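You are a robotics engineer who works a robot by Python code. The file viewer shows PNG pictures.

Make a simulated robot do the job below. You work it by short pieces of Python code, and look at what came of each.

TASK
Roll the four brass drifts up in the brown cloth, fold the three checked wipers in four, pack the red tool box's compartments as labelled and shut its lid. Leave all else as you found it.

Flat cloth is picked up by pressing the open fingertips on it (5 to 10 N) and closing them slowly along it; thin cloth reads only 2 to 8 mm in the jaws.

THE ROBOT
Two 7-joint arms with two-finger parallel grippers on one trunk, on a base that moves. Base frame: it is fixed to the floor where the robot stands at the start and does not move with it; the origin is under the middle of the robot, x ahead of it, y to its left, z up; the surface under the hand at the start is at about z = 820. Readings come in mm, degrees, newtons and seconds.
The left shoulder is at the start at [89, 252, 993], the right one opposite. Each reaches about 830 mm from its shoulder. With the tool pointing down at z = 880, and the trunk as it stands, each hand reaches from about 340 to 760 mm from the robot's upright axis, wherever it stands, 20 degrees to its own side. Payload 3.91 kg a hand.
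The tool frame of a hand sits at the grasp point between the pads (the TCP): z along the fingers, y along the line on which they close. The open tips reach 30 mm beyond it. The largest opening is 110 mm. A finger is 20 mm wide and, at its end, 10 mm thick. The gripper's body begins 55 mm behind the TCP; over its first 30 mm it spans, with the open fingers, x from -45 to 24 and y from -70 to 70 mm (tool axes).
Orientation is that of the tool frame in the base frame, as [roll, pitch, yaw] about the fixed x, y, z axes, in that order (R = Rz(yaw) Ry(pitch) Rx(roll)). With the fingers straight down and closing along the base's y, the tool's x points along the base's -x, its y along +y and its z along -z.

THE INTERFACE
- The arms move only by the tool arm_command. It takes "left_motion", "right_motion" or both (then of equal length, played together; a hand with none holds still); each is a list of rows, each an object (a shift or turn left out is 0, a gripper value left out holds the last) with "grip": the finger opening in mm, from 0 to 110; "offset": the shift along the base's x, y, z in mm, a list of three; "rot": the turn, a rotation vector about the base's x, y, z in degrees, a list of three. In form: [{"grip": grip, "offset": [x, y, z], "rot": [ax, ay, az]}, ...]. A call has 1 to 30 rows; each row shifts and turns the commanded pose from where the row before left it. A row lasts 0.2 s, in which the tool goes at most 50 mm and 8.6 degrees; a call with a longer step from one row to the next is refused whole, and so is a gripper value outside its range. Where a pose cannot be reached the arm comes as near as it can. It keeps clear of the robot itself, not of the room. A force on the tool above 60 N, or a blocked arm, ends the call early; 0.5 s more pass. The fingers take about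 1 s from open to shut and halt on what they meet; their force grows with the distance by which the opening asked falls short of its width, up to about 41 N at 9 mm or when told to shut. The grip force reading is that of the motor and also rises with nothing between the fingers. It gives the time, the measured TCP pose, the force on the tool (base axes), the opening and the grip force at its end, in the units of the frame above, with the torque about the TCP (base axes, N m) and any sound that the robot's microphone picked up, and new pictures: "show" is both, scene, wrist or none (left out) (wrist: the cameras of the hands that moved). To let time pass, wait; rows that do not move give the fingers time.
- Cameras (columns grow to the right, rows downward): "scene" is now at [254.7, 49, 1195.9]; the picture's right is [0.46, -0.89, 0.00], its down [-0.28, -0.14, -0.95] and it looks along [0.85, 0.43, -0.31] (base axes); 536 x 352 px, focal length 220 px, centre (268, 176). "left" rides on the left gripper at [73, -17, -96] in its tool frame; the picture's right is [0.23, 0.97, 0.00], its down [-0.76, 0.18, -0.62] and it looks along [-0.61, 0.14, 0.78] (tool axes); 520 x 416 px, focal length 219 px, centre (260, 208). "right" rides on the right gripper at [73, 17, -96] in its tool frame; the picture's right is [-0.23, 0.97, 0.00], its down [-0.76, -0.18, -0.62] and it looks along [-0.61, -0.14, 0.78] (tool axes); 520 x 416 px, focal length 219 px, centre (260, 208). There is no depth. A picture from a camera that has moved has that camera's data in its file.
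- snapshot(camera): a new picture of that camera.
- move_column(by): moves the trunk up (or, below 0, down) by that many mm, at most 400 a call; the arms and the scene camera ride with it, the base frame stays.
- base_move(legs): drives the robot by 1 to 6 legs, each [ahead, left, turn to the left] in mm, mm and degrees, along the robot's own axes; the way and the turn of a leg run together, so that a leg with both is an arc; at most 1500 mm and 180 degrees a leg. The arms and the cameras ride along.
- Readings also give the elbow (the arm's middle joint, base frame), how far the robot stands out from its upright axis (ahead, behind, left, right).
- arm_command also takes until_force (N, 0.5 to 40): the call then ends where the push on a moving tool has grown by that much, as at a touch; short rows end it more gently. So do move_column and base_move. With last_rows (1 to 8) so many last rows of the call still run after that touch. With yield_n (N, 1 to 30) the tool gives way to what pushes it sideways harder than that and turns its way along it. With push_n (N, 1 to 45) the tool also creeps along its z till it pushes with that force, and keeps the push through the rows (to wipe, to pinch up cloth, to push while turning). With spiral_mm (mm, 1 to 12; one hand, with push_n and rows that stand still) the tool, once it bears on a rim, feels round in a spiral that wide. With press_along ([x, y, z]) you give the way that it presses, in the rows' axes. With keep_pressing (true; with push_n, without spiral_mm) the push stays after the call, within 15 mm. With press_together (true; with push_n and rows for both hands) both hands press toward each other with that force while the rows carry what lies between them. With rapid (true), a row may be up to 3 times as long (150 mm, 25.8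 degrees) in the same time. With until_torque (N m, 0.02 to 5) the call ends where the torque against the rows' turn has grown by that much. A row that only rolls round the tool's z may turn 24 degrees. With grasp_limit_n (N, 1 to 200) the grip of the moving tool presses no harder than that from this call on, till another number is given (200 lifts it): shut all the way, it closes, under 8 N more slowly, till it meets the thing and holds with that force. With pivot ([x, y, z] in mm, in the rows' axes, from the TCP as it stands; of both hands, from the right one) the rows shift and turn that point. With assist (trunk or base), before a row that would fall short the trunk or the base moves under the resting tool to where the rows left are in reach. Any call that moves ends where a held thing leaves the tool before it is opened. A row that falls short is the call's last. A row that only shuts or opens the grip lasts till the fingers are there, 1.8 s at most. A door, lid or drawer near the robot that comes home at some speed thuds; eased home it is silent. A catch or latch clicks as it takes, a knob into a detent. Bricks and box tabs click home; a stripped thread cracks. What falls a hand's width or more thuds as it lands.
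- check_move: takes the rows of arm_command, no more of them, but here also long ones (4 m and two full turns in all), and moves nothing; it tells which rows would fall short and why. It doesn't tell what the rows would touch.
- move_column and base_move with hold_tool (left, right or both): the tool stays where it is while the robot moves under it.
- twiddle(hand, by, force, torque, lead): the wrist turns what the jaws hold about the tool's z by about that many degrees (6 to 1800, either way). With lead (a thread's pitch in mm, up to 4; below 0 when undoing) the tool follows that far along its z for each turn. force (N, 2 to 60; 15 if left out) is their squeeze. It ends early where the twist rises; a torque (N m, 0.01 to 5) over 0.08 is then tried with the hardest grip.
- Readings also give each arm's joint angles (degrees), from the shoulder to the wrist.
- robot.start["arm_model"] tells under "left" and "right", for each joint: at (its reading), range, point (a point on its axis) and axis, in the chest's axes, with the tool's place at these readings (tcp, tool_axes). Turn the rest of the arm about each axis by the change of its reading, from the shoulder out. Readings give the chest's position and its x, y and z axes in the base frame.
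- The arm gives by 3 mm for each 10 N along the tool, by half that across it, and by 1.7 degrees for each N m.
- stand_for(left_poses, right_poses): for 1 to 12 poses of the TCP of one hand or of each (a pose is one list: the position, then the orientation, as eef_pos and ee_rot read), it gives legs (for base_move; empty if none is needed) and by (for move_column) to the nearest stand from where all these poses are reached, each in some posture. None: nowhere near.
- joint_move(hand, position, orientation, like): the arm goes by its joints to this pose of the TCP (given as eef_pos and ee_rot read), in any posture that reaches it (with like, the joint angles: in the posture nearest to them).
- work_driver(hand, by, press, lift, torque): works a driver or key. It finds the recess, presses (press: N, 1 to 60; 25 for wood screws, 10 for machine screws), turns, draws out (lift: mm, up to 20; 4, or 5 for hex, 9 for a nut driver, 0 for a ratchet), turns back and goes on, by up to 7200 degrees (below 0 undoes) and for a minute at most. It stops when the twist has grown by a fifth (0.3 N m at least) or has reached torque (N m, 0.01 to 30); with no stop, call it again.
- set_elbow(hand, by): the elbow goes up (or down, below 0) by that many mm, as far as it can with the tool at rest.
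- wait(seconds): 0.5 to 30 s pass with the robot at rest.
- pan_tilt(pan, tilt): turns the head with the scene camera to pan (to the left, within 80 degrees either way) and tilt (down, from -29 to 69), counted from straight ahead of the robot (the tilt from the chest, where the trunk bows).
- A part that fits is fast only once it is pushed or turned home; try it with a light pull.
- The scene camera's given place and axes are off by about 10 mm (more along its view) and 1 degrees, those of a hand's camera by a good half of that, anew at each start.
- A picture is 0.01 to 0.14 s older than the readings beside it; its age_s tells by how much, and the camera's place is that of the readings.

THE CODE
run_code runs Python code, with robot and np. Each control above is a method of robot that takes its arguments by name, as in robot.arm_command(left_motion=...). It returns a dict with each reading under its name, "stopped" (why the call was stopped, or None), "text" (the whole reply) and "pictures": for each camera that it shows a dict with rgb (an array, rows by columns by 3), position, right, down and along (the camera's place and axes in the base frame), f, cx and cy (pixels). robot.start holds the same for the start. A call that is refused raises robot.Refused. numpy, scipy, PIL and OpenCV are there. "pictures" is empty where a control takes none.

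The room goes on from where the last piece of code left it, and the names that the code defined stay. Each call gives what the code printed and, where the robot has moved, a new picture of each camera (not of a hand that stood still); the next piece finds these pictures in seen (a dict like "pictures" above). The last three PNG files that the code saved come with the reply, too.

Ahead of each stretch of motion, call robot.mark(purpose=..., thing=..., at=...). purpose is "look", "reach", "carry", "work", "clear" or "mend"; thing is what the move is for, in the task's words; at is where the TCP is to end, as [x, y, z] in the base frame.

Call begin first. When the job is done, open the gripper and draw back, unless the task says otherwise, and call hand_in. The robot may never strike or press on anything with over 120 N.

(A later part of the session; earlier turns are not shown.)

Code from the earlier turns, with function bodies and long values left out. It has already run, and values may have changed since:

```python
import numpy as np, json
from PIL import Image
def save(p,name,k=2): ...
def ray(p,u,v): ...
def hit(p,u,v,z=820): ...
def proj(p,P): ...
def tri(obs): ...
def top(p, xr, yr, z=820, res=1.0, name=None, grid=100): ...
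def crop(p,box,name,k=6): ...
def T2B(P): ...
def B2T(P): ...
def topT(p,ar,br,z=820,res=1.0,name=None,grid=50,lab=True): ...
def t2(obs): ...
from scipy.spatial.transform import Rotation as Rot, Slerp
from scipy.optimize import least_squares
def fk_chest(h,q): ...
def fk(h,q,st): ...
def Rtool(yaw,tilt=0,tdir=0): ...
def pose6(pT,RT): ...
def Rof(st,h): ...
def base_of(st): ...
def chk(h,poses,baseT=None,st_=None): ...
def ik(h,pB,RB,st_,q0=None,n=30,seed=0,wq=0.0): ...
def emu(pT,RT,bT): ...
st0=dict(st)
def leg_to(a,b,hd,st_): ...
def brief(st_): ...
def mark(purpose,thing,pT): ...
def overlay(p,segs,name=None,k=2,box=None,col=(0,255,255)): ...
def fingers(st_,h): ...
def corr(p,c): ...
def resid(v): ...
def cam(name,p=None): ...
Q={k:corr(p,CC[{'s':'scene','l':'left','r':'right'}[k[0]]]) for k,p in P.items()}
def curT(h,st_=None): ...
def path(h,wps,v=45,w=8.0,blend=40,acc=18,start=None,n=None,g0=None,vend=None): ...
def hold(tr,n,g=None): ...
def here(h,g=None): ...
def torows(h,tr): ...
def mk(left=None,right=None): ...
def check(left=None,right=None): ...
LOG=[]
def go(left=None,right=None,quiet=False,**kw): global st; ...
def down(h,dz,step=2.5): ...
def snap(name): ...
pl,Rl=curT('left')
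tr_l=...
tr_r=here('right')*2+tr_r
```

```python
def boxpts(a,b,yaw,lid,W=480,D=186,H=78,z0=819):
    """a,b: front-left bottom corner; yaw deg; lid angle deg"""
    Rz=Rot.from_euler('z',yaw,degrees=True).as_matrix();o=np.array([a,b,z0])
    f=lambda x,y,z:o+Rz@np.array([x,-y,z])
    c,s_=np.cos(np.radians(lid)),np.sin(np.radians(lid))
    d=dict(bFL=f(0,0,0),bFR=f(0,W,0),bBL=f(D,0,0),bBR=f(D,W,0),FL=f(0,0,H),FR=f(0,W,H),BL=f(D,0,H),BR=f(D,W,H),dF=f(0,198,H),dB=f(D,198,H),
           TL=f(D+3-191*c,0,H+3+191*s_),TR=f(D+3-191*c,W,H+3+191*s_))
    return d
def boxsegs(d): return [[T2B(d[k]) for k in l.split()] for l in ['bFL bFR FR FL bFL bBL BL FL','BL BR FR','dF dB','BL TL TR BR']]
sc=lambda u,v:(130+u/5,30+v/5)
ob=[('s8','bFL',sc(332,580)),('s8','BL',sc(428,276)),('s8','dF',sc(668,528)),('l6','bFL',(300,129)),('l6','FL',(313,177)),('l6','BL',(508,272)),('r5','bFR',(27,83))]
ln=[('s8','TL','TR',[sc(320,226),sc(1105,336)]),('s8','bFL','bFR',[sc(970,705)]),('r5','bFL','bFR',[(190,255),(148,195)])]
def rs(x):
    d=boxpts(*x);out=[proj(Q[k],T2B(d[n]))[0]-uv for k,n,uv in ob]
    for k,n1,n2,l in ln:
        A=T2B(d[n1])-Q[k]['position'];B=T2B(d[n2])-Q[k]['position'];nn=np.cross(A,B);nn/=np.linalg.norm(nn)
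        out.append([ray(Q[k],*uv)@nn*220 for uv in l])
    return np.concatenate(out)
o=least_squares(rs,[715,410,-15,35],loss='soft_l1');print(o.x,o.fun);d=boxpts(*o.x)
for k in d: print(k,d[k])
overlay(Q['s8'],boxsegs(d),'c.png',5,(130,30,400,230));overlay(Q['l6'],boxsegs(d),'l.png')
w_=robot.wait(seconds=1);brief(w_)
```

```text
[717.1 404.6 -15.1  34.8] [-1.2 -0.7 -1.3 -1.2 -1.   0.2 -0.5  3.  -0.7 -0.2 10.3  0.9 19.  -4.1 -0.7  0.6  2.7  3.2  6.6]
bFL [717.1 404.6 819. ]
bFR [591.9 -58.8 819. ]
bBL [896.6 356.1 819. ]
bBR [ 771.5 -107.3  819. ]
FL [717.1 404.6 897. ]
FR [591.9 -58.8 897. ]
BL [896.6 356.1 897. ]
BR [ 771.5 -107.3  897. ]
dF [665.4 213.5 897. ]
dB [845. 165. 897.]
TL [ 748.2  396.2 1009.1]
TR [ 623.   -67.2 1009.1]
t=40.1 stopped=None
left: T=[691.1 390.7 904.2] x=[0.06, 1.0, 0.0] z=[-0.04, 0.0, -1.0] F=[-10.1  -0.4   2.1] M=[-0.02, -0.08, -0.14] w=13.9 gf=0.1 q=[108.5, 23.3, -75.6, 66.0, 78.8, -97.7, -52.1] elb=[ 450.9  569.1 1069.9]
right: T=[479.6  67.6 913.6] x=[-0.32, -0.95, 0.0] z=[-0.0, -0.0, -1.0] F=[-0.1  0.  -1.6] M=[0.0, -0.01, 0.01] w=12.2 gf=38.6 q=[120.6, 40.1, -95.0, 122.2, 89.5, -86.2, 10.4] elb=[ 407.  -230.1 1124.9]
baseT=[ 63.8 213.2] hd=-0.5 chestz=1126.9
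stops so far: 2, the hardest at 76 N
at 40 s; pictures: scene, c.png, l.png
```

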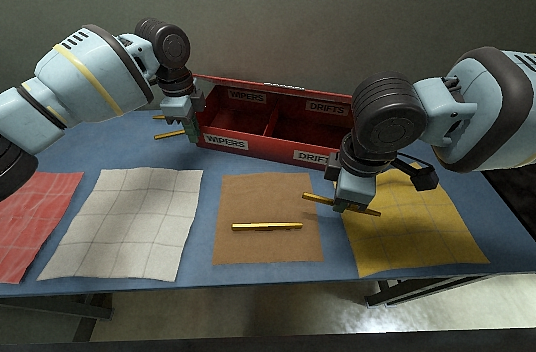

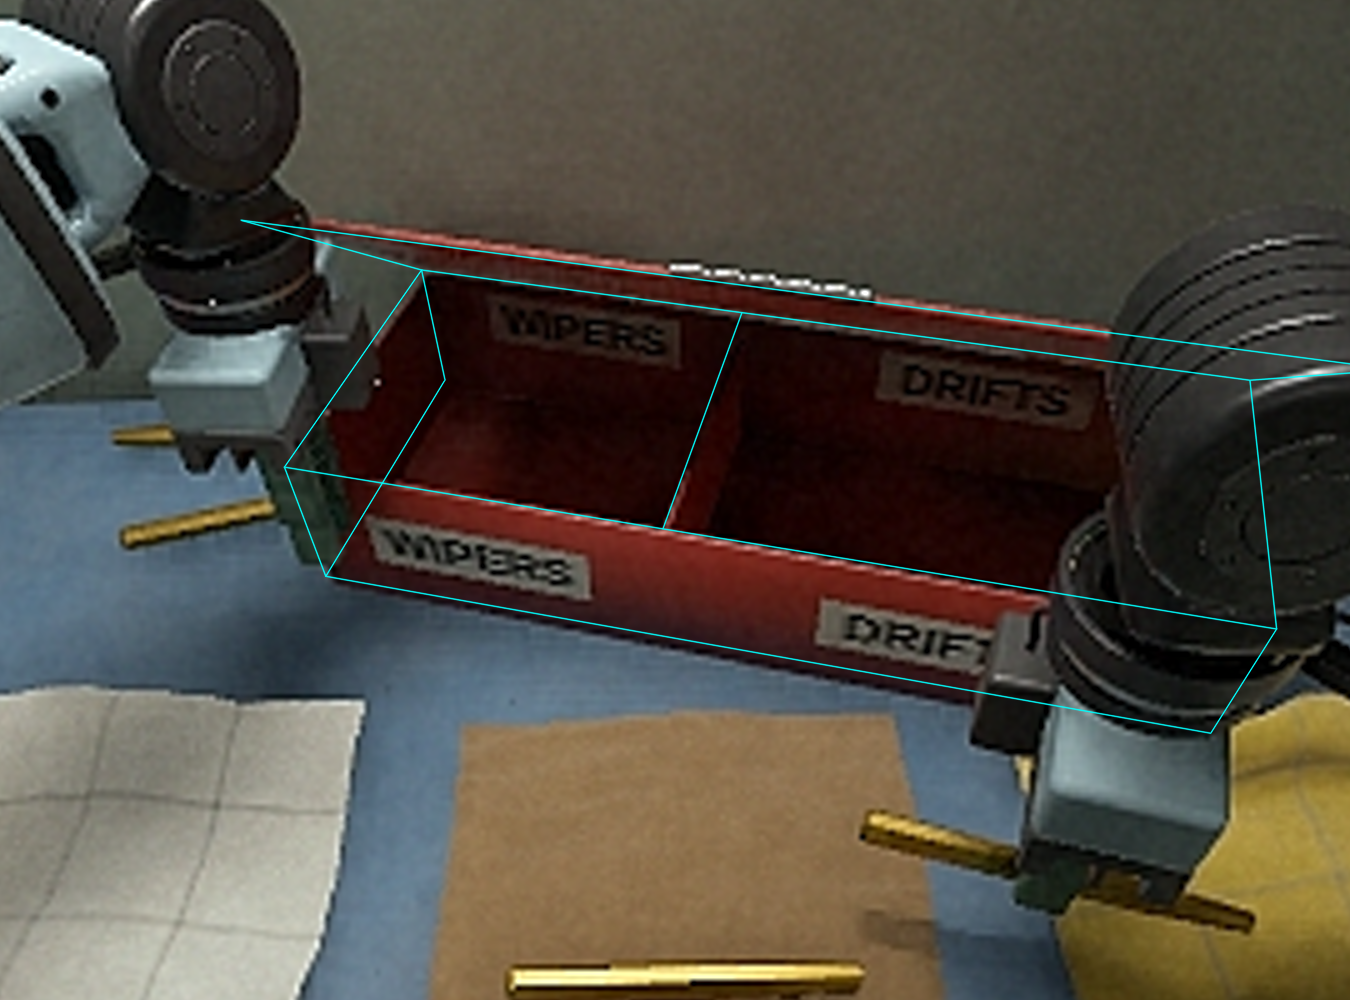

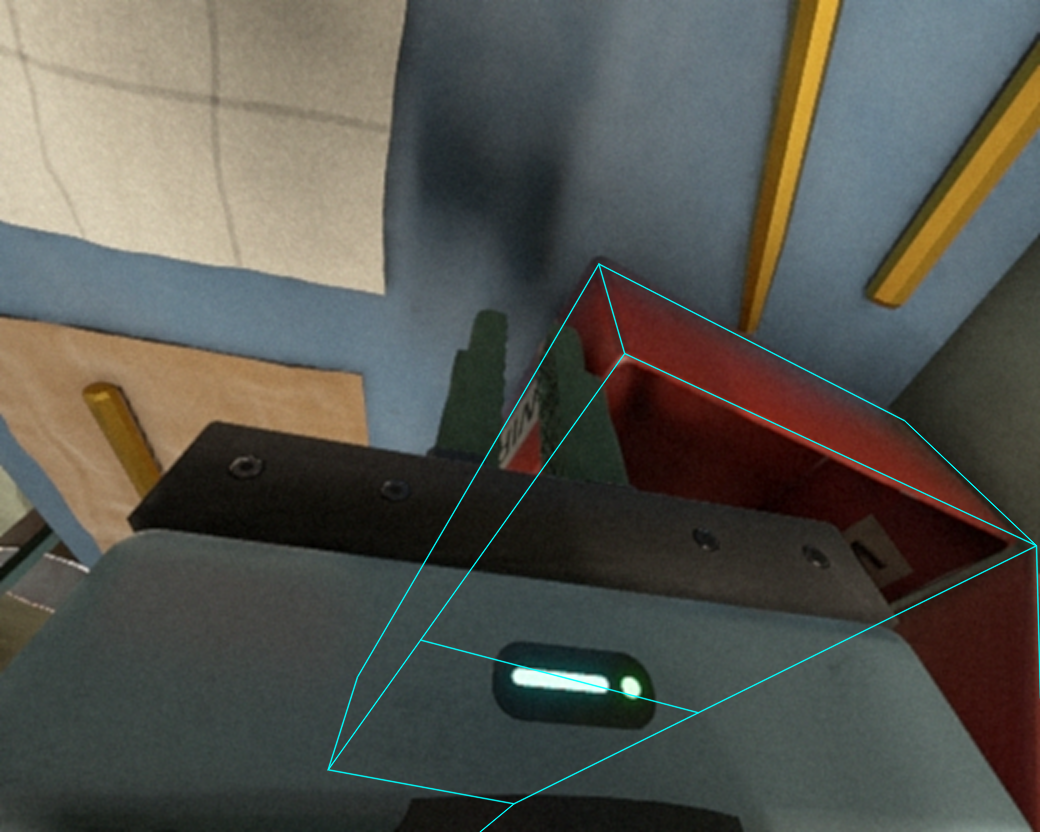

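```python
BOX=dict(a=717.1,b=404.6,yaw=-15.1,lid=34.8);WALL=888;WALLB=1010
def grid3(xr,yr,zr,stp=8):
    ax=[np.linspace(r_[0],r_[1],max(2,int(np.ceil((r_[1]-r_[0])/stp))+1)) for r_ in (xr,yr,zr)]
    G=np.stack(np.meshgrid(*ax,indexing='ij'),-1);m=np.zeros(G.shape[:3],bool);m[[0,-1]]=1;m[:,[0,-1]]=1;m[:,:,[0,-1]]=1;return G[m]
def handpts(h,g):
    w=g/2;sy=-17 if h=='left' else 17;fs=[]
    for sg in (1,-1):
        for q in (grid3((-10,10),(w,w+10),(8,30),4),grid3((-11,11),(w,w+17),(-55,8),4)): fs.append(q*[1,sg,1])
    return {'fing':np.vstack(fs),'body':np.vstack([grid3((-45,24),(-70,70),(-85,-55)),grid3((-30,30),(-70,70),(-110,-85)),grid3((-65,-25),(-30,30),(-125,-75))]),
            'wrist':grid3((-48,48),(-48,48),(-240,-110),12),'cam':grid3((45,100),(sy-25,sy+25),(-130,-82))}
def obstacles():
    B=BOX;Rz=Rot.from_euler('z',B['yaw'],degrees=True).as_matrix();o=np.array([B['a'],B['b'],819.]);D,W,H=181,480,78;ob={}
    for n,(lo,hi) in dict(front=((0,-W,0),(3,0,H)),back=((D-3,-W,0),(D,0,H)),lw=((0,-3,0),(D,0,H)),rw=((0,-W,0),(D,-W+3,H)),div=((0,-200,0),(D,-196,H))).items(): ob[n]=(o,Rz,np.array(lo),np.array(hi))
    Rl=Rz@Rot.from_euler('y',B['lid'],degrees=True).as_matrix();oh=o+Rz@[D+2,0,H+2]
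    ob['lid']=(oh,Rl,np.array([-190,-W,-2]),np.array([0,0,2]));ob['tab']=(oh,Rl,np.array([-214,-272,-2]),np.array([-190,-208,2]))
    ob['wall']=(np.zeros(3),np.eye(3),np.array([WALL,-2000,0]),np.array([1200,2000,2500]))
    ob['wallL']=(np.zeros(3),np.eye(3),np.array([-2000,WALLB,0]),np.array([2000,1300,2500]))
    ob['table']=(np.zeros(3),np.eye(3),np.array([357,-2000,780]),np.array([882,1012,818]))
    return ob
def sd(X,ob):
    o,R,lo,hi=ob;L=(X-o)@R;q=np.maximum(lo-L,L-hi);return np.linalg.norm(np.maximum(q,0),axis=1)+np.minimum(q.max(1),0)
ROD=grid3((-78,78),(-8,8),(18,33),4)
def clear(h,tr,held=None,thr=15,fromcur=True):
    obs=obstacles();res={};tr=(here(h) if fromcur else [])+list(tr)
    for i in range(len(tr)-1):
        (p0,R0,g0),(p1,R1,g1)=tr[i],tr[i+1];n=max(1,int(np.linalg.norm(p1-p0)/8));sl=Slerp([0,1],Rot.from_matrix([R0,R1]))
        hp=handpts(h,max(g0,g1,12 if held is not None else 0))
        if held is not None: hp['held']=held
        for t in np.linspace(0,1,n+1)[1:]:
            p=p0+(p1-p0)*t;R=sl(t).as_matrix()
            for k,X in hp.items():
                Y=X@R.T+p
                for m,ob in obs.items():
                    d_=sd(Y,ob).min()
                    if d_<res.get((k,m),(1e9,))[0]: res[(k,m)]=(round(float(d_),1),i+1)
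    print(h,'clearance:',{f'{k}-{m}':v for (k,m),v in res.items() if v[0]<thr})
    return res
_go=go
def go(left=None,right=None,quiet=False,**kw):
    r_=_go(left=left,right=right,quiet=True,**kw)
    bad=(r_['stopped'] and 'as much as was asked' not in r_['stopped']) or 'short' in r_['text']
    if not quiet or bad: brief(r_)
    if bad: raise RuntimeError('unexpected stop')
    return r_
st=w_
tr_r=path('right',[([480,190,900],Rtool(-90),None),([481,207,872],None,None)],v=35)
clear('right',tr_r,ROD,40)
if check(right=tr_r):
    mark('carry','second brass drift',[481,207,872])
    go(right=tr_r)
    Q['r6']=snap('right');Q['s9']=snap('scene')
    a=topT(Q['r6'],(420,540),(100,320),z=831,res=0.25,grid=10)
    Image.fromarray(a).save('t1.png');crop(Q['r6'],(150,10,370,260),'c.png',4)
```

```text
right clearance: {'fing-table': (24.0, 7), 'held-table': (21.0, 7)}
rows 7 every row is in reach
t=42.5 stopped=None
left: T=[691.1 390.7 904.2] x=[0.06, 1.0, 0.0] z=[-0.04, 0.01, -1.0] F=[-9.9 -0.3  2.4] M=[0.03, -0.02, -0.13] w=13.9 gf=0.0 q=[108.5, 23.2, -75.6, 65.9, 78.8, -97.8, -52.1] elb=[ 450.9  569.1 1069.9]
right: T=[482.6 207.  871.4] x=[-0.0, -1.0, 0.0] z=[0.0, -0.0, -1.0] F=[-0.3 -0.3 -1.7] M=[0.05, -0.03, 0.0] w=12.2 gf=38.5 q=[115.9, 15.3, -97.0, 106.8, 85.4, -83.6, 1.9] elb=[ 461.9  -98.  1099.1]
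baseT=[ 63.8 213.2] hd=-0.4 chestz=1126.7
right joints allow a turn about the tool's z of: [170.0, -170.0]
stops so far: 2, the hardest at 76 N
at 43 s; pictures: scene, right, t1.png, c.png
```

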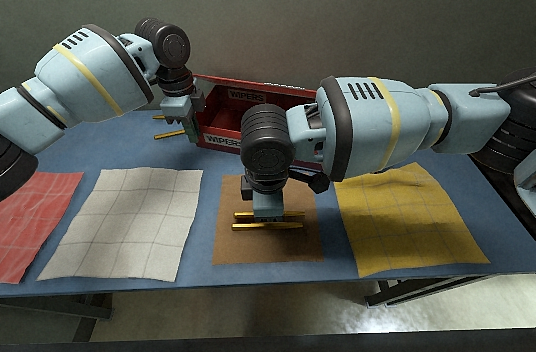

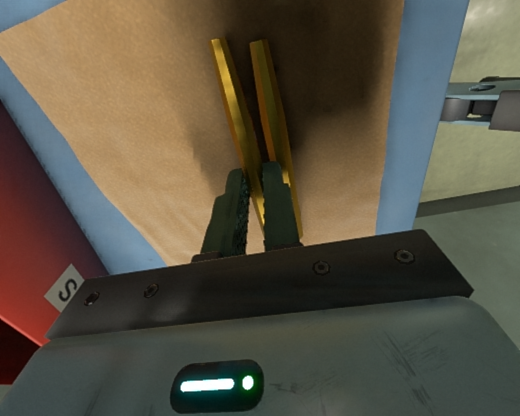

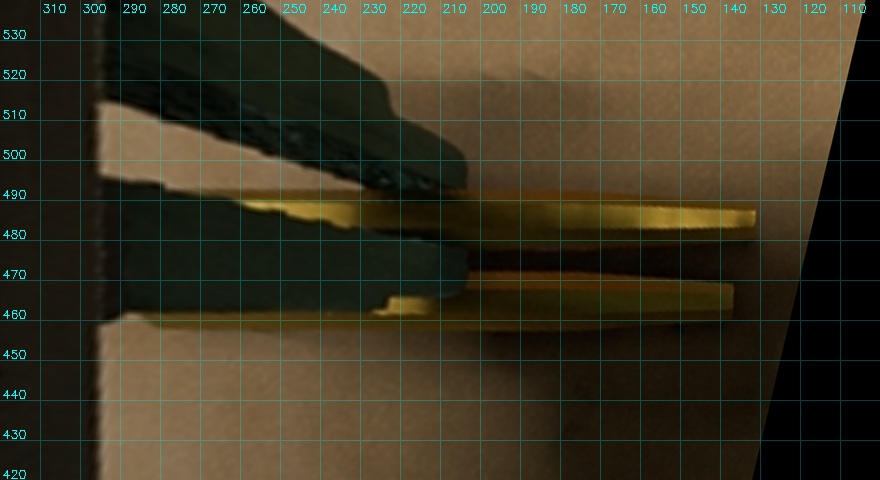

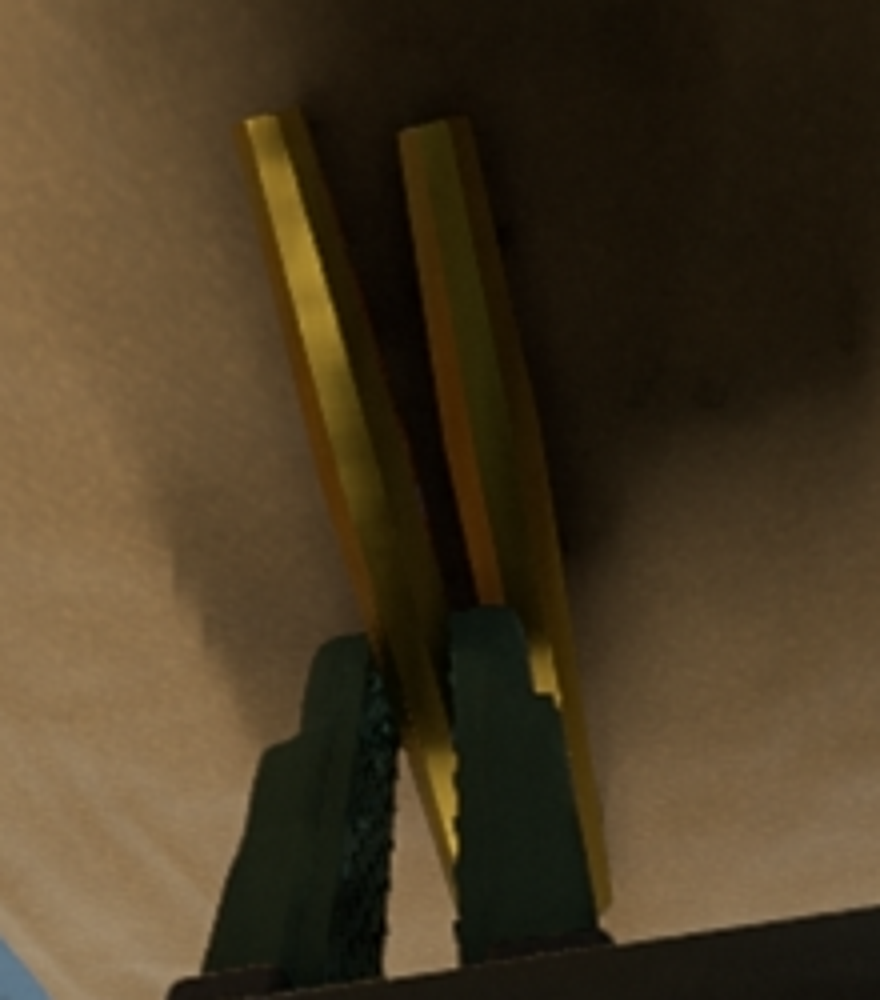

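```python
R_=Rtool(-90)
tr=[(np.array([480.5,208,868]),R_,0),(np.array([479,209,865]),R_,0),(np.array([478.8,209,864.3]),R_,0),(np.array([478.8,209,864.3]),R_,0)]
tr+=[(tr[-1][0],R_,g) for g in (12,16,20)]+path('right',[([480,205,900],None,14)],start=tr[-1][:2],g0=20,v=20,acc=10)
mark('carry','second brass drift',[478.8,209,864.3])
go(right=tr)
Q['r7']=snap('right');Q['s9']=snap('scene')
a=topT(Q['r7'],(420,540),(100,320),z=830,res=0.25,grid=10)
Image.fromarray(a).save('t1.png')
```

```text
t=45.0 stopped=None
left: T=[691.1 390.7 904.2] x=[0.06, 1.0, 0.0] z=[-0.04, 0.01, -1.0] F=[-9.7 -0.6  2.4] M=[-0.01, -0.05, -0.13] w=13.9 gf=0.1 q=[108.5, 23.2, -75.6, 65.9, 78.8, -97.8, -52.1] elb=[ 450.9  569.1 1069.9]
right: T=[479.4 205.  900.7] x=[0.0, -1.0, -0.0] z=[-0.0, 0.0, -1.0] F=[ 0.1 -0.1  0. ] M=[0.02, 0.0, 0.0] w=14.9 gf=0.1 q=[118.0, 16.1, -94.1, 108.5, 88.2, -85.9, 2.0] elb=[ 462.  -103.5 1112.1]
baseT=[ 63.8 213.2] hd=-0.5 chestz=1126.7
right joints allow a turn about the tool's z of: [170.0, -170.0]
stops so far: 2, the hardest at 76 N
at 45 s; pictures: scene, right, t1.png
```

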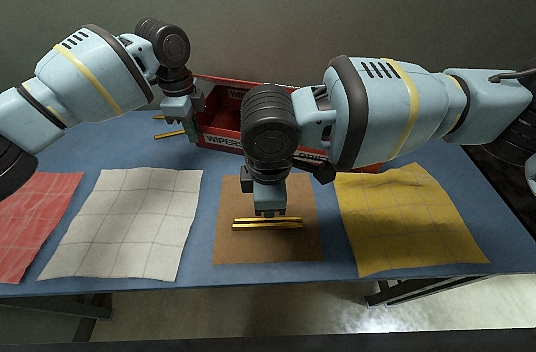

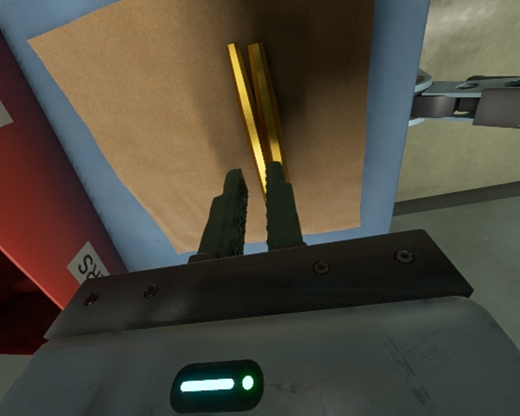

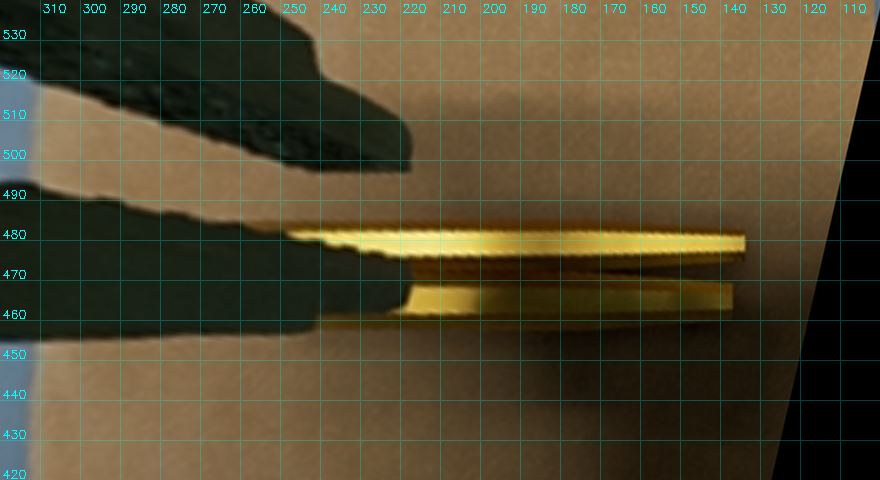

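```python
def bx(u,s_,z,B=None):
    B=B or BOX;Rz=Rot.from_euler('z',B['yaw'],degrees=True).as_matrix();return np.array([B['a'],B['b'],0.])+Rz@np.array([u,-s_,z])
def lidpose(th,s_,R,rho=150,B=None):
    """TCP that puts the upper tip edge of shut fingers on the lid's underside"""
    t=np.radians(th);E=bx(183-rho*np.cos(t)-2*np.sin(t),s_,899+rho*np.sin(t)-2*np.cos(t),B)
    up=R[:,1]*np.sign(R[2,1]);return E-10*up-30*R[:,2]
RL=Rtool(-105,68,-15)
p_in=lidpose(27,330,RL)
tr_r=path('right',[([500,150,965],Rtool(-100,35,-15),0),(p_in-70*RL[:,2],RL,0),(p_in,RL,0)],v=35)
clear('right',tr_r,None,30)
tr2=tr_r+[(lidpose(t,330,RL),RL,0) for t in np.linspace(30,95,12)]
check(right=tr2)
if check(right=tr_r):
    mark('mend','lid of the red tool box',p_in)
    go(right=tr_r)
```

```text
right clearance: {'fing-lid': (18.4, 13), 'body-tab': (28.8, 13)}
rows 25 every row is in reach
rows 13 every row is in reach
t=48.1 stopped=None
left: T=[691.1 390.7 904.1] x=[0.06, 1.0, 0.0] z=[-0.04, 0.01, -1.0] F=[-9.6 -0.3  2.8] M=[-0.05, -0.12, -0.14] w=13.9 gf=0.0 q=[108.7, 23.3, -75.6, 66.2, 78.8, -97.8, -52.0] elb=[ 451.3  570.  1068.9]
right: T=[647.2  81.4 967.3] x=[-0.26, -0.97, -0.0] z=[0.9, -0.24, -0.38] F=[-0.9 -0.  -1.2] M=[0.02, -0.17, 0.01] w=0.0 gf=31.1 q=[133.4, 22.8, -120.8, 116.4, 27.9, -91.2, 31.3] elb=[ 444.7 -143.8 1182. ]
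baseT=[ 63.8 213.2] hd=-0.5 chestz=1125.5
right joints allow a turn about the tool's z of: [240.0, -230.0]
stops so far: 2, the hardest at 76 N
at 48 s; pictures: scene, right
```

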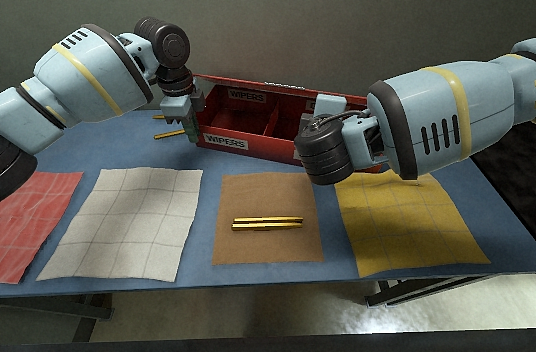

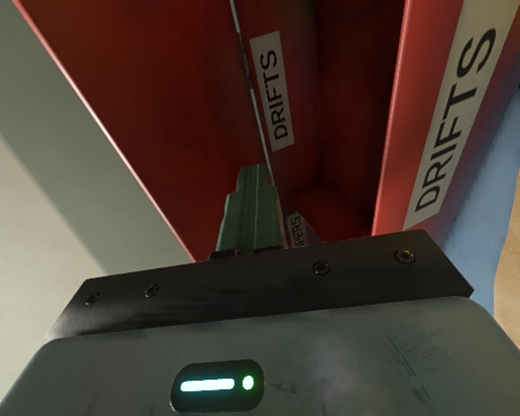

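```python
tr=[(lidpose(t,330,RL),RL,0) for t in np.linspace(27,72,19)[1:]]
mark('mend','lid of the red tool box',tr[-1][0])
go(right=tr,until_force=14)
Q['s10']=snap('scene');Q['l7']=snap('left')
BOX['lid']=72
overlay(Q['s10'],boxsegs(boxpts(**BOX,D=181)),'c.png',4,(130,0,420,230))
```

```text
t=53.8 stopped=None
left: T=[689.3 390.7 904.1] x=[0.06, 1.0, 0.0] z=[-0.05, 0.01, -1.0] F=[-14.9  -0.3   2.1] M=[0.0, -0.01, -0.15] w=12.9 gf=0.0 q=[108.3, 23.3, -75.7, 66.1, 78.9, -97.8, -52.0] elb=[ 449.9  569.6 1070. ]
right: T=[ 730.5   59.  1043.2] x=[-0.26, -0.97, 0.0] z=[0.9, -0.24, -0.37] F=[-2.9  0.5 -0.2] M=[-0.01, -0.22, -0.05] w=0.0 gf=31.8 q=[138.2, 25.3, -116.3, 101.6, 34.1, -77.7, 16.6] elb=[ 432.1 -157.2 1211. ]
baseT=[ 63.8 213.2] hd=-0.5 chestz=1127.5
right joints allow a turn about the tool's z of: [240.0, -210.0]
stops so far: 2, the hardest at 76 N
at 54 s; pictures: scene, right, c.png
```

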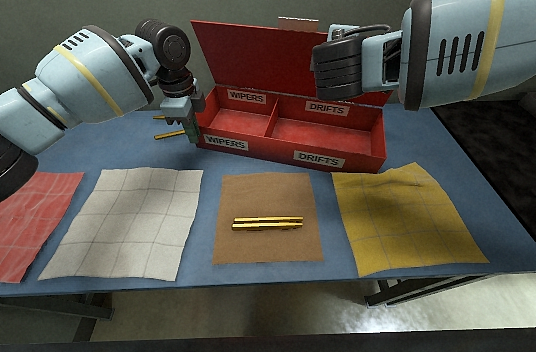

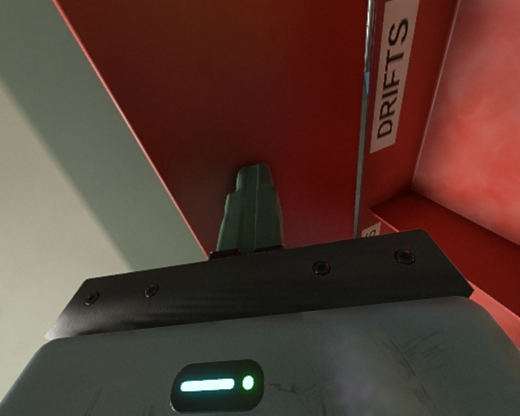

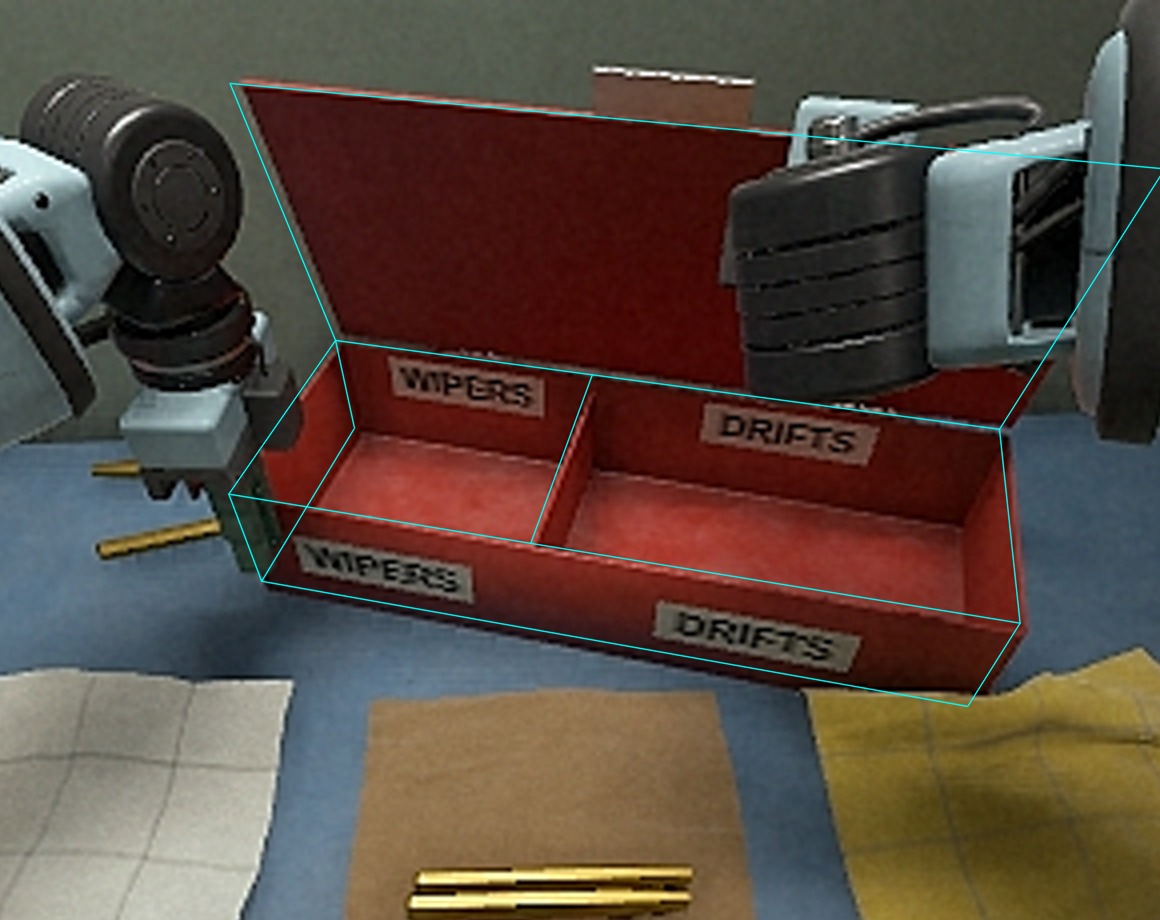

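```python
def fitbox(ob,x0,D=181,W=480,lid=None):
    def rs(x):
        d=boxpts(x[0],x[1],x[2],x[3] if lid is None else lid,D=D,W=W)
        return np.concatenate([proj(Q[k],T2B(d[n]))[0]-uv for k,n,uv in ob]+[[0.001*(x[3]-x0[3])]])
    o=least_squares(rs,x0,loss='soft_l1');print(o.x,o.fun);return dict(a=o.x[0],b=o.x[1],yaw=o.x[2],lid=o.x[3] if lid is None else lid)
sc=lambda u,v:(130+u/4,v/4)
BOX=fitbox([('s10','bFL',sc(266,586)),('s10','BL',sc(341,344)),('s10','dF',sc(535,546)),('s10','FR',sc(1027,634)),('s10','BR',sc(1011,430)),('s10','TL',sc(241,79))],[715,402,-15,72])
pl,Rl=curT('left');RW=Rtool(90+BOX['yaw'])
pg=bx(1.5,32,900)
tr=path('left',[(pl+[-14,2,2],None,14),(pl+[-16,0,42],RW,34),(pg+[0,0,44],RW,34),(pg,RW,34)],v=22,acc=10,blend=10)
clear('left',tr[1:],None,20,fromcur=False)
if check(left=tr):
    mark('mend','red tool box',pg)
    go(left=tr)
    Q['l8']=snap('left');overlay(Q['l8'],boxsegs(boxpts(**BOX,D=181)),'l.png')
```

```text
[714.2 401.2 -15.5  73.6] [-0.  -0.5  0.1 -0.3  0.2  0.6  0.4 -0.5 -0.6  1.4 -0.2 -0.1  0. ]
left clearance: {'fing-front': (11.7, 1), 'fing-lw': (14.6, 1)}
rows 9 every row is in reach
t=56.0 stopped=None
left: T=[710.7 369.5 898.9] x=[0.26, 0.97, 0.0] z=[-0.0, 0.0, -1.0] F=[ 0.1 -0.1  0.6] M=[0.01, 0.01, 0.0] w=34.3 gf=0.2 q=[108.4, 18.7, -75.4, 60.4, 76.0, -95.2, -64.8] elb=[ 457.5  544.3 1068.8]
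right: T=[ 732.5   59.2 1041. ] x=[-0.26, -0.97, 0.01] z=[0.9, -0.24, -0.37] F=[-1.9  0.9 -1.5] M=[-0.01, -0.16, -0.02] w=0.0 gf=31.7 q=[138.1, 25.3, -116.3, 101.6, 34.1, -77.6, 16.6] elb=[ 432.1 -157.2 1211. ]
baseT=[ 63.8 213.2] hd=-0.5 chestz=1127.2
left joints allow a turn about the tool's z of: [100.0, -240.0]
stops so far: 2, the hardest at 76 N
at 56 s; pictures: scene, left, l.png
```

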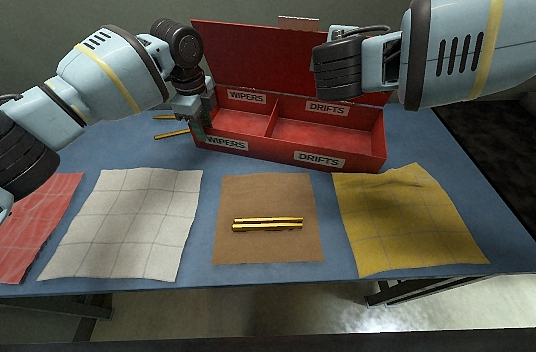

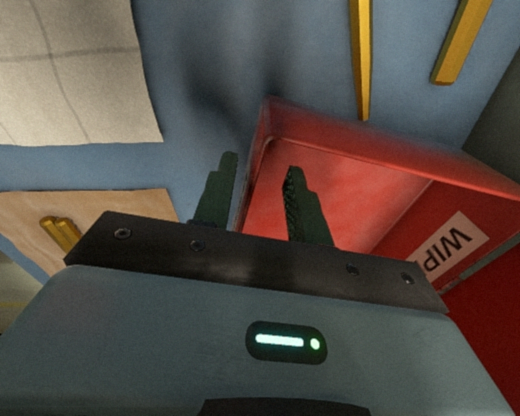

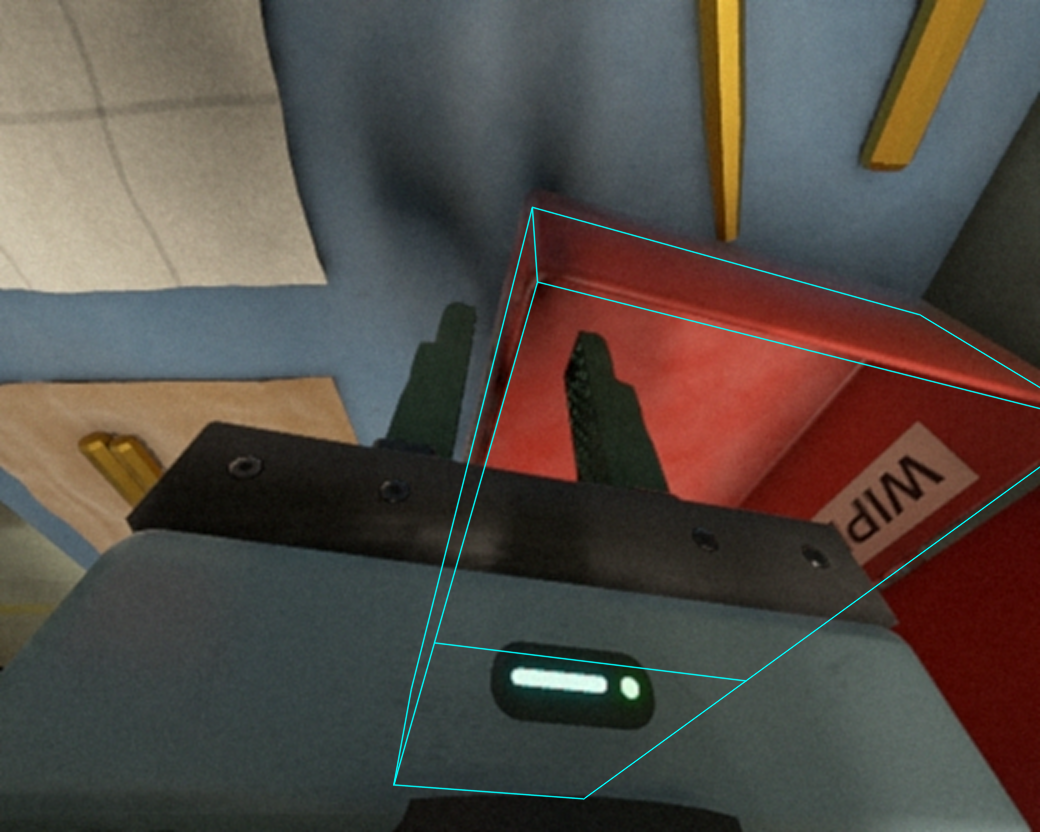

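```python
pl,Rl=curT('left');p0=pl+[-3.3,0.6,0]
tr=[(p0,Rl,20),(p0,Rl,8),(p0,Rl,0),(p0,Rl,0)]
mark('mend','red tool box',p0+[-49,10,0])
go(left=tr)
piv=bx(90,440,0)
def about(p,R,piv,ang,shift=(0,0,0)):
    Rz=Rot.from_euler('z',ang,degrees=True).as_matrix();c=np.array([piv[0],piv[1],p[2]]);return c+Rz@(p-c)+shift,Rz@R
pl,Rl=curT('left')
tr=[about(pl,Rl,piv,a_)+(0,) for a_ in 7*np.array([.04,.12,.22,.33,.44,.55,.66,.77,.87,.95,1])]
print(tr[-1][0])
go(left=tr,until_force=30)
Q['s11']=snap('scene');crop(Q['s11'],(130,0,420,230),'c.png',4)
```

```text
t=57.1 stopped=None
left: T=[704.3 371.2 898.5] x=[0.27, 0.96, -0.0] z=[-0.0, -0.0, -1.0] F=[-10.2   2.8   0.9] M=[-0.04, -0.03, -0.34] w=3.0 gf=41.3 q=[108.0, 19.8, -75.2, 62.5, 76.3, -95.4, -64.6] elb=[ 455.6  550.4 1067. ]
right: T=[ 731.2   59.8 1041.7] x=[-0.26, -0.97, 0.01] z=[0.9, -0.24, -0.37] F=[-1.7  0.8 -1.9] M=[0.02, -0.15, 0.0] w=0.0 gf=31.5 q=[138.1, 25.3, -116.3, 101.6, 34.1, -77.6, 16.6] elb=[ 432.1 -157.2 1211. ]
baseT=[ 63.7 213.2] hd=-0.4 chestz=1127.5
left joints allow a turn about the tool's z of: [100.0, -240.0]
stops so far: 2, the hardest at 76 N
[653.2 370.6 898.5]
t=59.9 stopped=None
left: T=[657.3 368.6 898.5] x=[0.16, 0.99, -0.01] z=[-0.0, -0.0, -1.0] F=[ 3.5 -2.1  0.4] M=[0.14, 0.18, -0.58] w=3.0 gf=41.1 q=[106.1, 26.8, -75.3, 79.6, 77.7, -96.6, -48.4] elb=[ 441.1  588.7 1059.1]
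right: T=[ 732.7   59.1 1040.9] x=[-0.26, -0.97, 0.01] z=[0.89, -0.24, -0.38] F=[-1.3  0.9 -0.9] M=[0.01, -0.18, -0.01] w=0.0 gf=31.9 q=[138.1, 25.3, -116.3, 101.6, 34.1, -77.6, 16.5] elb=[ 432.3 -157.3 1210. ]
baseT=[ 63.8 213.2] hd=-0.5 chestz=1127.1
left joints allow a turn about the tool's z of: [120.0, -220.0]
stops so far: 2, the hardest at 76 N
at 60 s; pictures: scene, left, c.png
```

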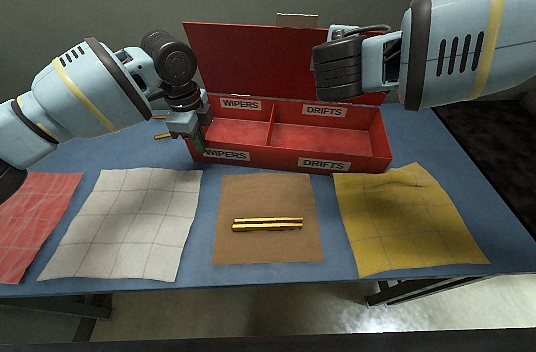

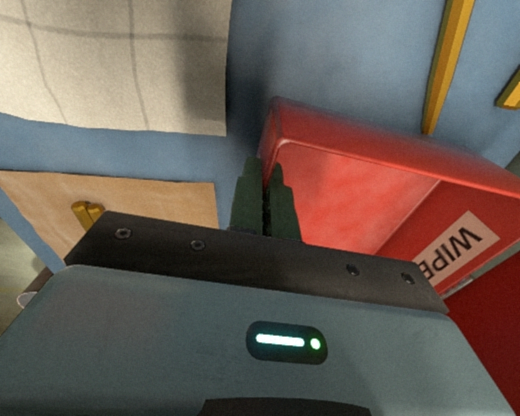

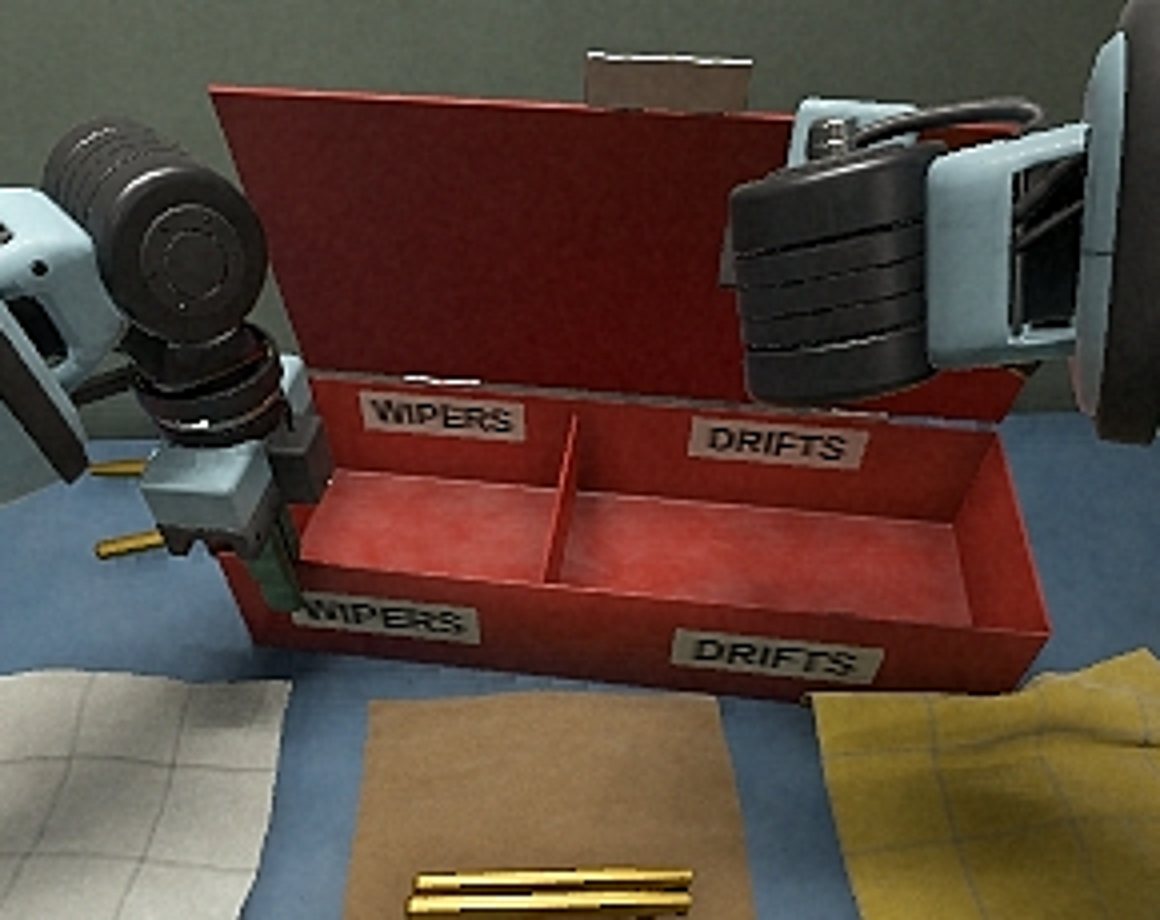

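```python
BOX=fitbox([('s11','bFL',sc(256,646)),('s11','dF',sc(548,582)),('s11','FR',sc(1049,634)),('s11','BR',sc(999,430)),('s11','TL',sc(209,87))],[662,400,-9,78])
pr,Rr_=curT('right');print(pr,lidpose(BOX['lid'],330,RL))
tr=[(lidpose(t,330,RL),RL,0) for t in np.linspace(BOX['lid'],95,9)[1:]]
mark('mend','lid of the red tool box',tr[-1][0])
go(right=tr,until_force=6)
Q['s12']=snap('scene');Q['r8']=snap('right');crop(Q['s12'],(130,0,420,230),'c.png',4)
```

```text
[662.5 399.5  -9.2  79.8] [-0.4 -1.5 -0.1  0.7  1.3 -0.5 -0.1  0.3 -0.3 -0.1  0. ]
[ 732.7   59.1 1040.9] [ 731.6   57.2 1048.2]
t=62.9 stopped=None
left: T=[657.2 368.6 898.5] x=[0.16, 0.99, -0.01] z=[-0.0, -0.01, -1.0] F=[ 3.5 -2.1  0.5] M=[-0.07, 0.11, -0.57] w=3.0 gf=41.0 q=[106.2, 26.8, -75.2, 79.6, 77.8, -96.6, -48.3] elb=[ 441.2  589.  1058. ]
right: T=[ 769.6   51.4 1052.2] x=[-0.26, -0.97, -0.0] z=[0.9, -0.24, -0.37] F=[-0.9  0.2 -1.2] M=[0.01, -0.17, 0.0] w=0.0 gf=31.4 q=[138.0, 24.0, -116.2, 93.1, 35.4, -71.6, 12.8] elb=[ 435.1 -150.  1210. ]
baseT=[ 63.8 213.2] hd=-0.5 chestz=1126.6
right joints allow a turn about the tool's z of: [240.0, -200.0]
stops so far: 2, the hardest at 76 N
at 63 s; pictures: scene, right, c.png
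```

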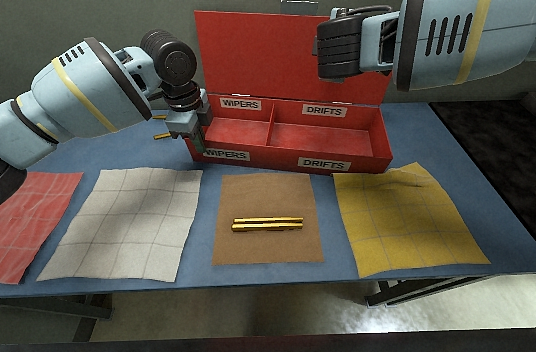

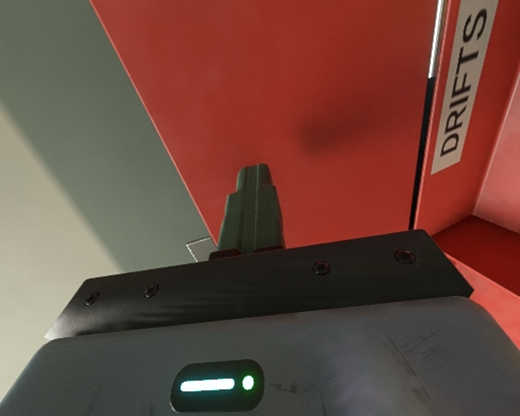

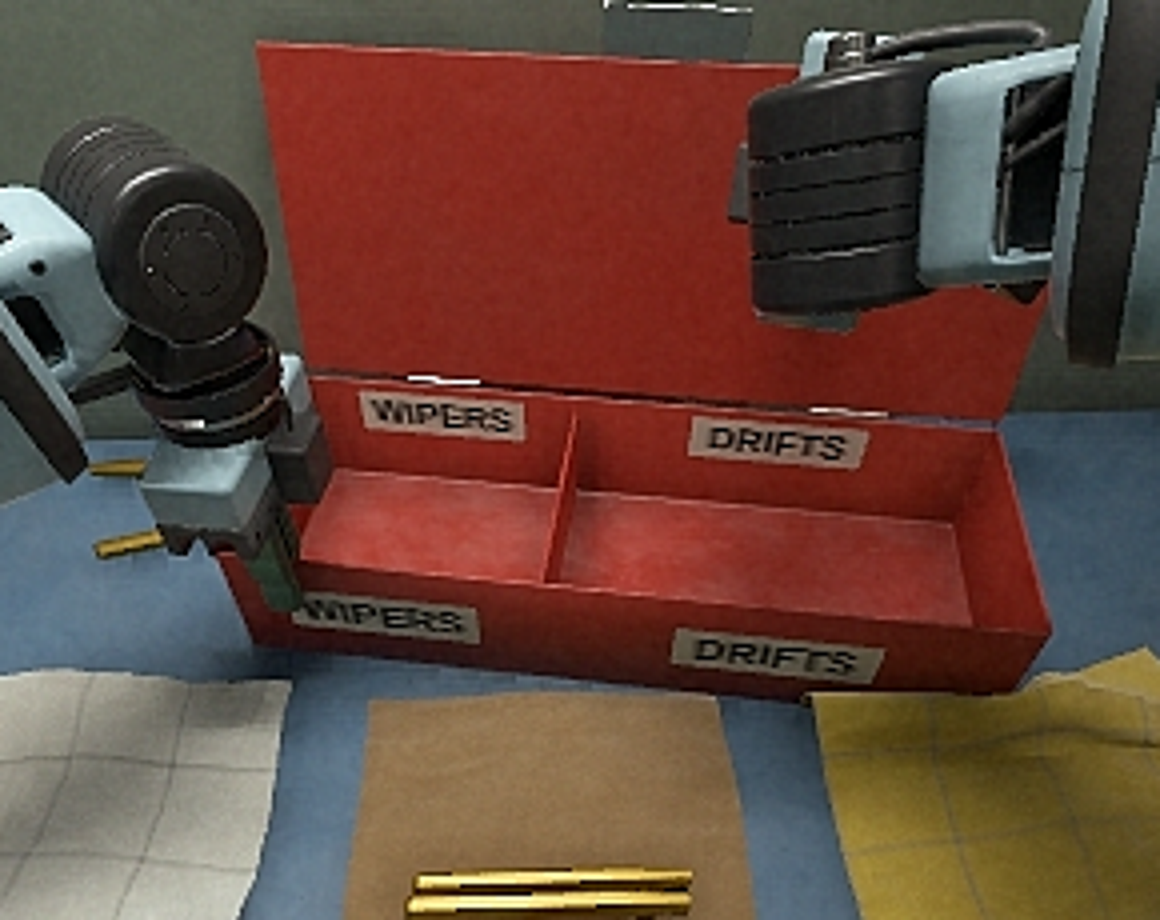

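```python
BOX=fitbox([('s12','bFL',sc(256,646)),('s12','dF',sc(548,582)),('s12','FR',sc(1050,634)),('s12','BR',sc(1000,430)),('s12','TL',sc(257,42))],[662,400,-9,100])
RWr=Rtool(-90+BOX['yaw']);pg=bx(1.5,445,900)
pr,Rr_=curT('right')
tr=path('right',[(pr+[-90,-30,-10],Rtool(-103,50,-15),20),(pg+[0,0,70],RWr,34),(pg,RWr,34)],v=35,acc=12,blend=30)
clear('right',tr,None,20)
if check(right=tr):
    mark('mend','red tool box',pg)
    go(right=tr)
    Q['r9']=snap('right');overlay(Q['r9'],boxsegs(boxpts(**BOX,D=181)),'l.png')
```

```text
[660.3 399.5  -9.  103.9] [-0.6 -0.9 -0.   1.1  1.4 -0.4 -0.3  0.2 -0.1 -0.6  0. ]
right clearance: {'fing-front': (15.5, 14)}
rows 14 every row is in reach
t=66.1 stopped=None
left: T=[657.2 368.5 898.5] x=[0.16, 0.99, -0.01] z=[-0.0, -0.01, -1.0] F=[ 2.9 -1.9  0.7] M=[-0.08, 0.06, -0.56] w=3.0 gf=40.7 q=[106.3, 26.8, -75.2, 79.8, 77.8, -96.8, -48.2] elb=[ 442.4  589.4 1058. ]
right: T=[591.6 -40.4 899.5] x=[-0.16, -0.99, 0.0] z=[-0.0, 0.0, -1.0] F=[ 0.  -0.4  0. ] M=[0.06, 0.04, 0.0] w=32.7 gf=0.0 q=[132.7, 45.0, -113.9, 100.0, 97.7, -74.9, -29.4] elb=[ 382.8 -255.2 1165.8]
baseT=[ 63.8 213.2] hd=-0.5 chestz=1125.4
right joints allow a turn about the tool's z of: [210.0, -140.0]
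stops so far: 2, the hardest at 76 N
at 66 s; pictures: scene, right, l.png
```

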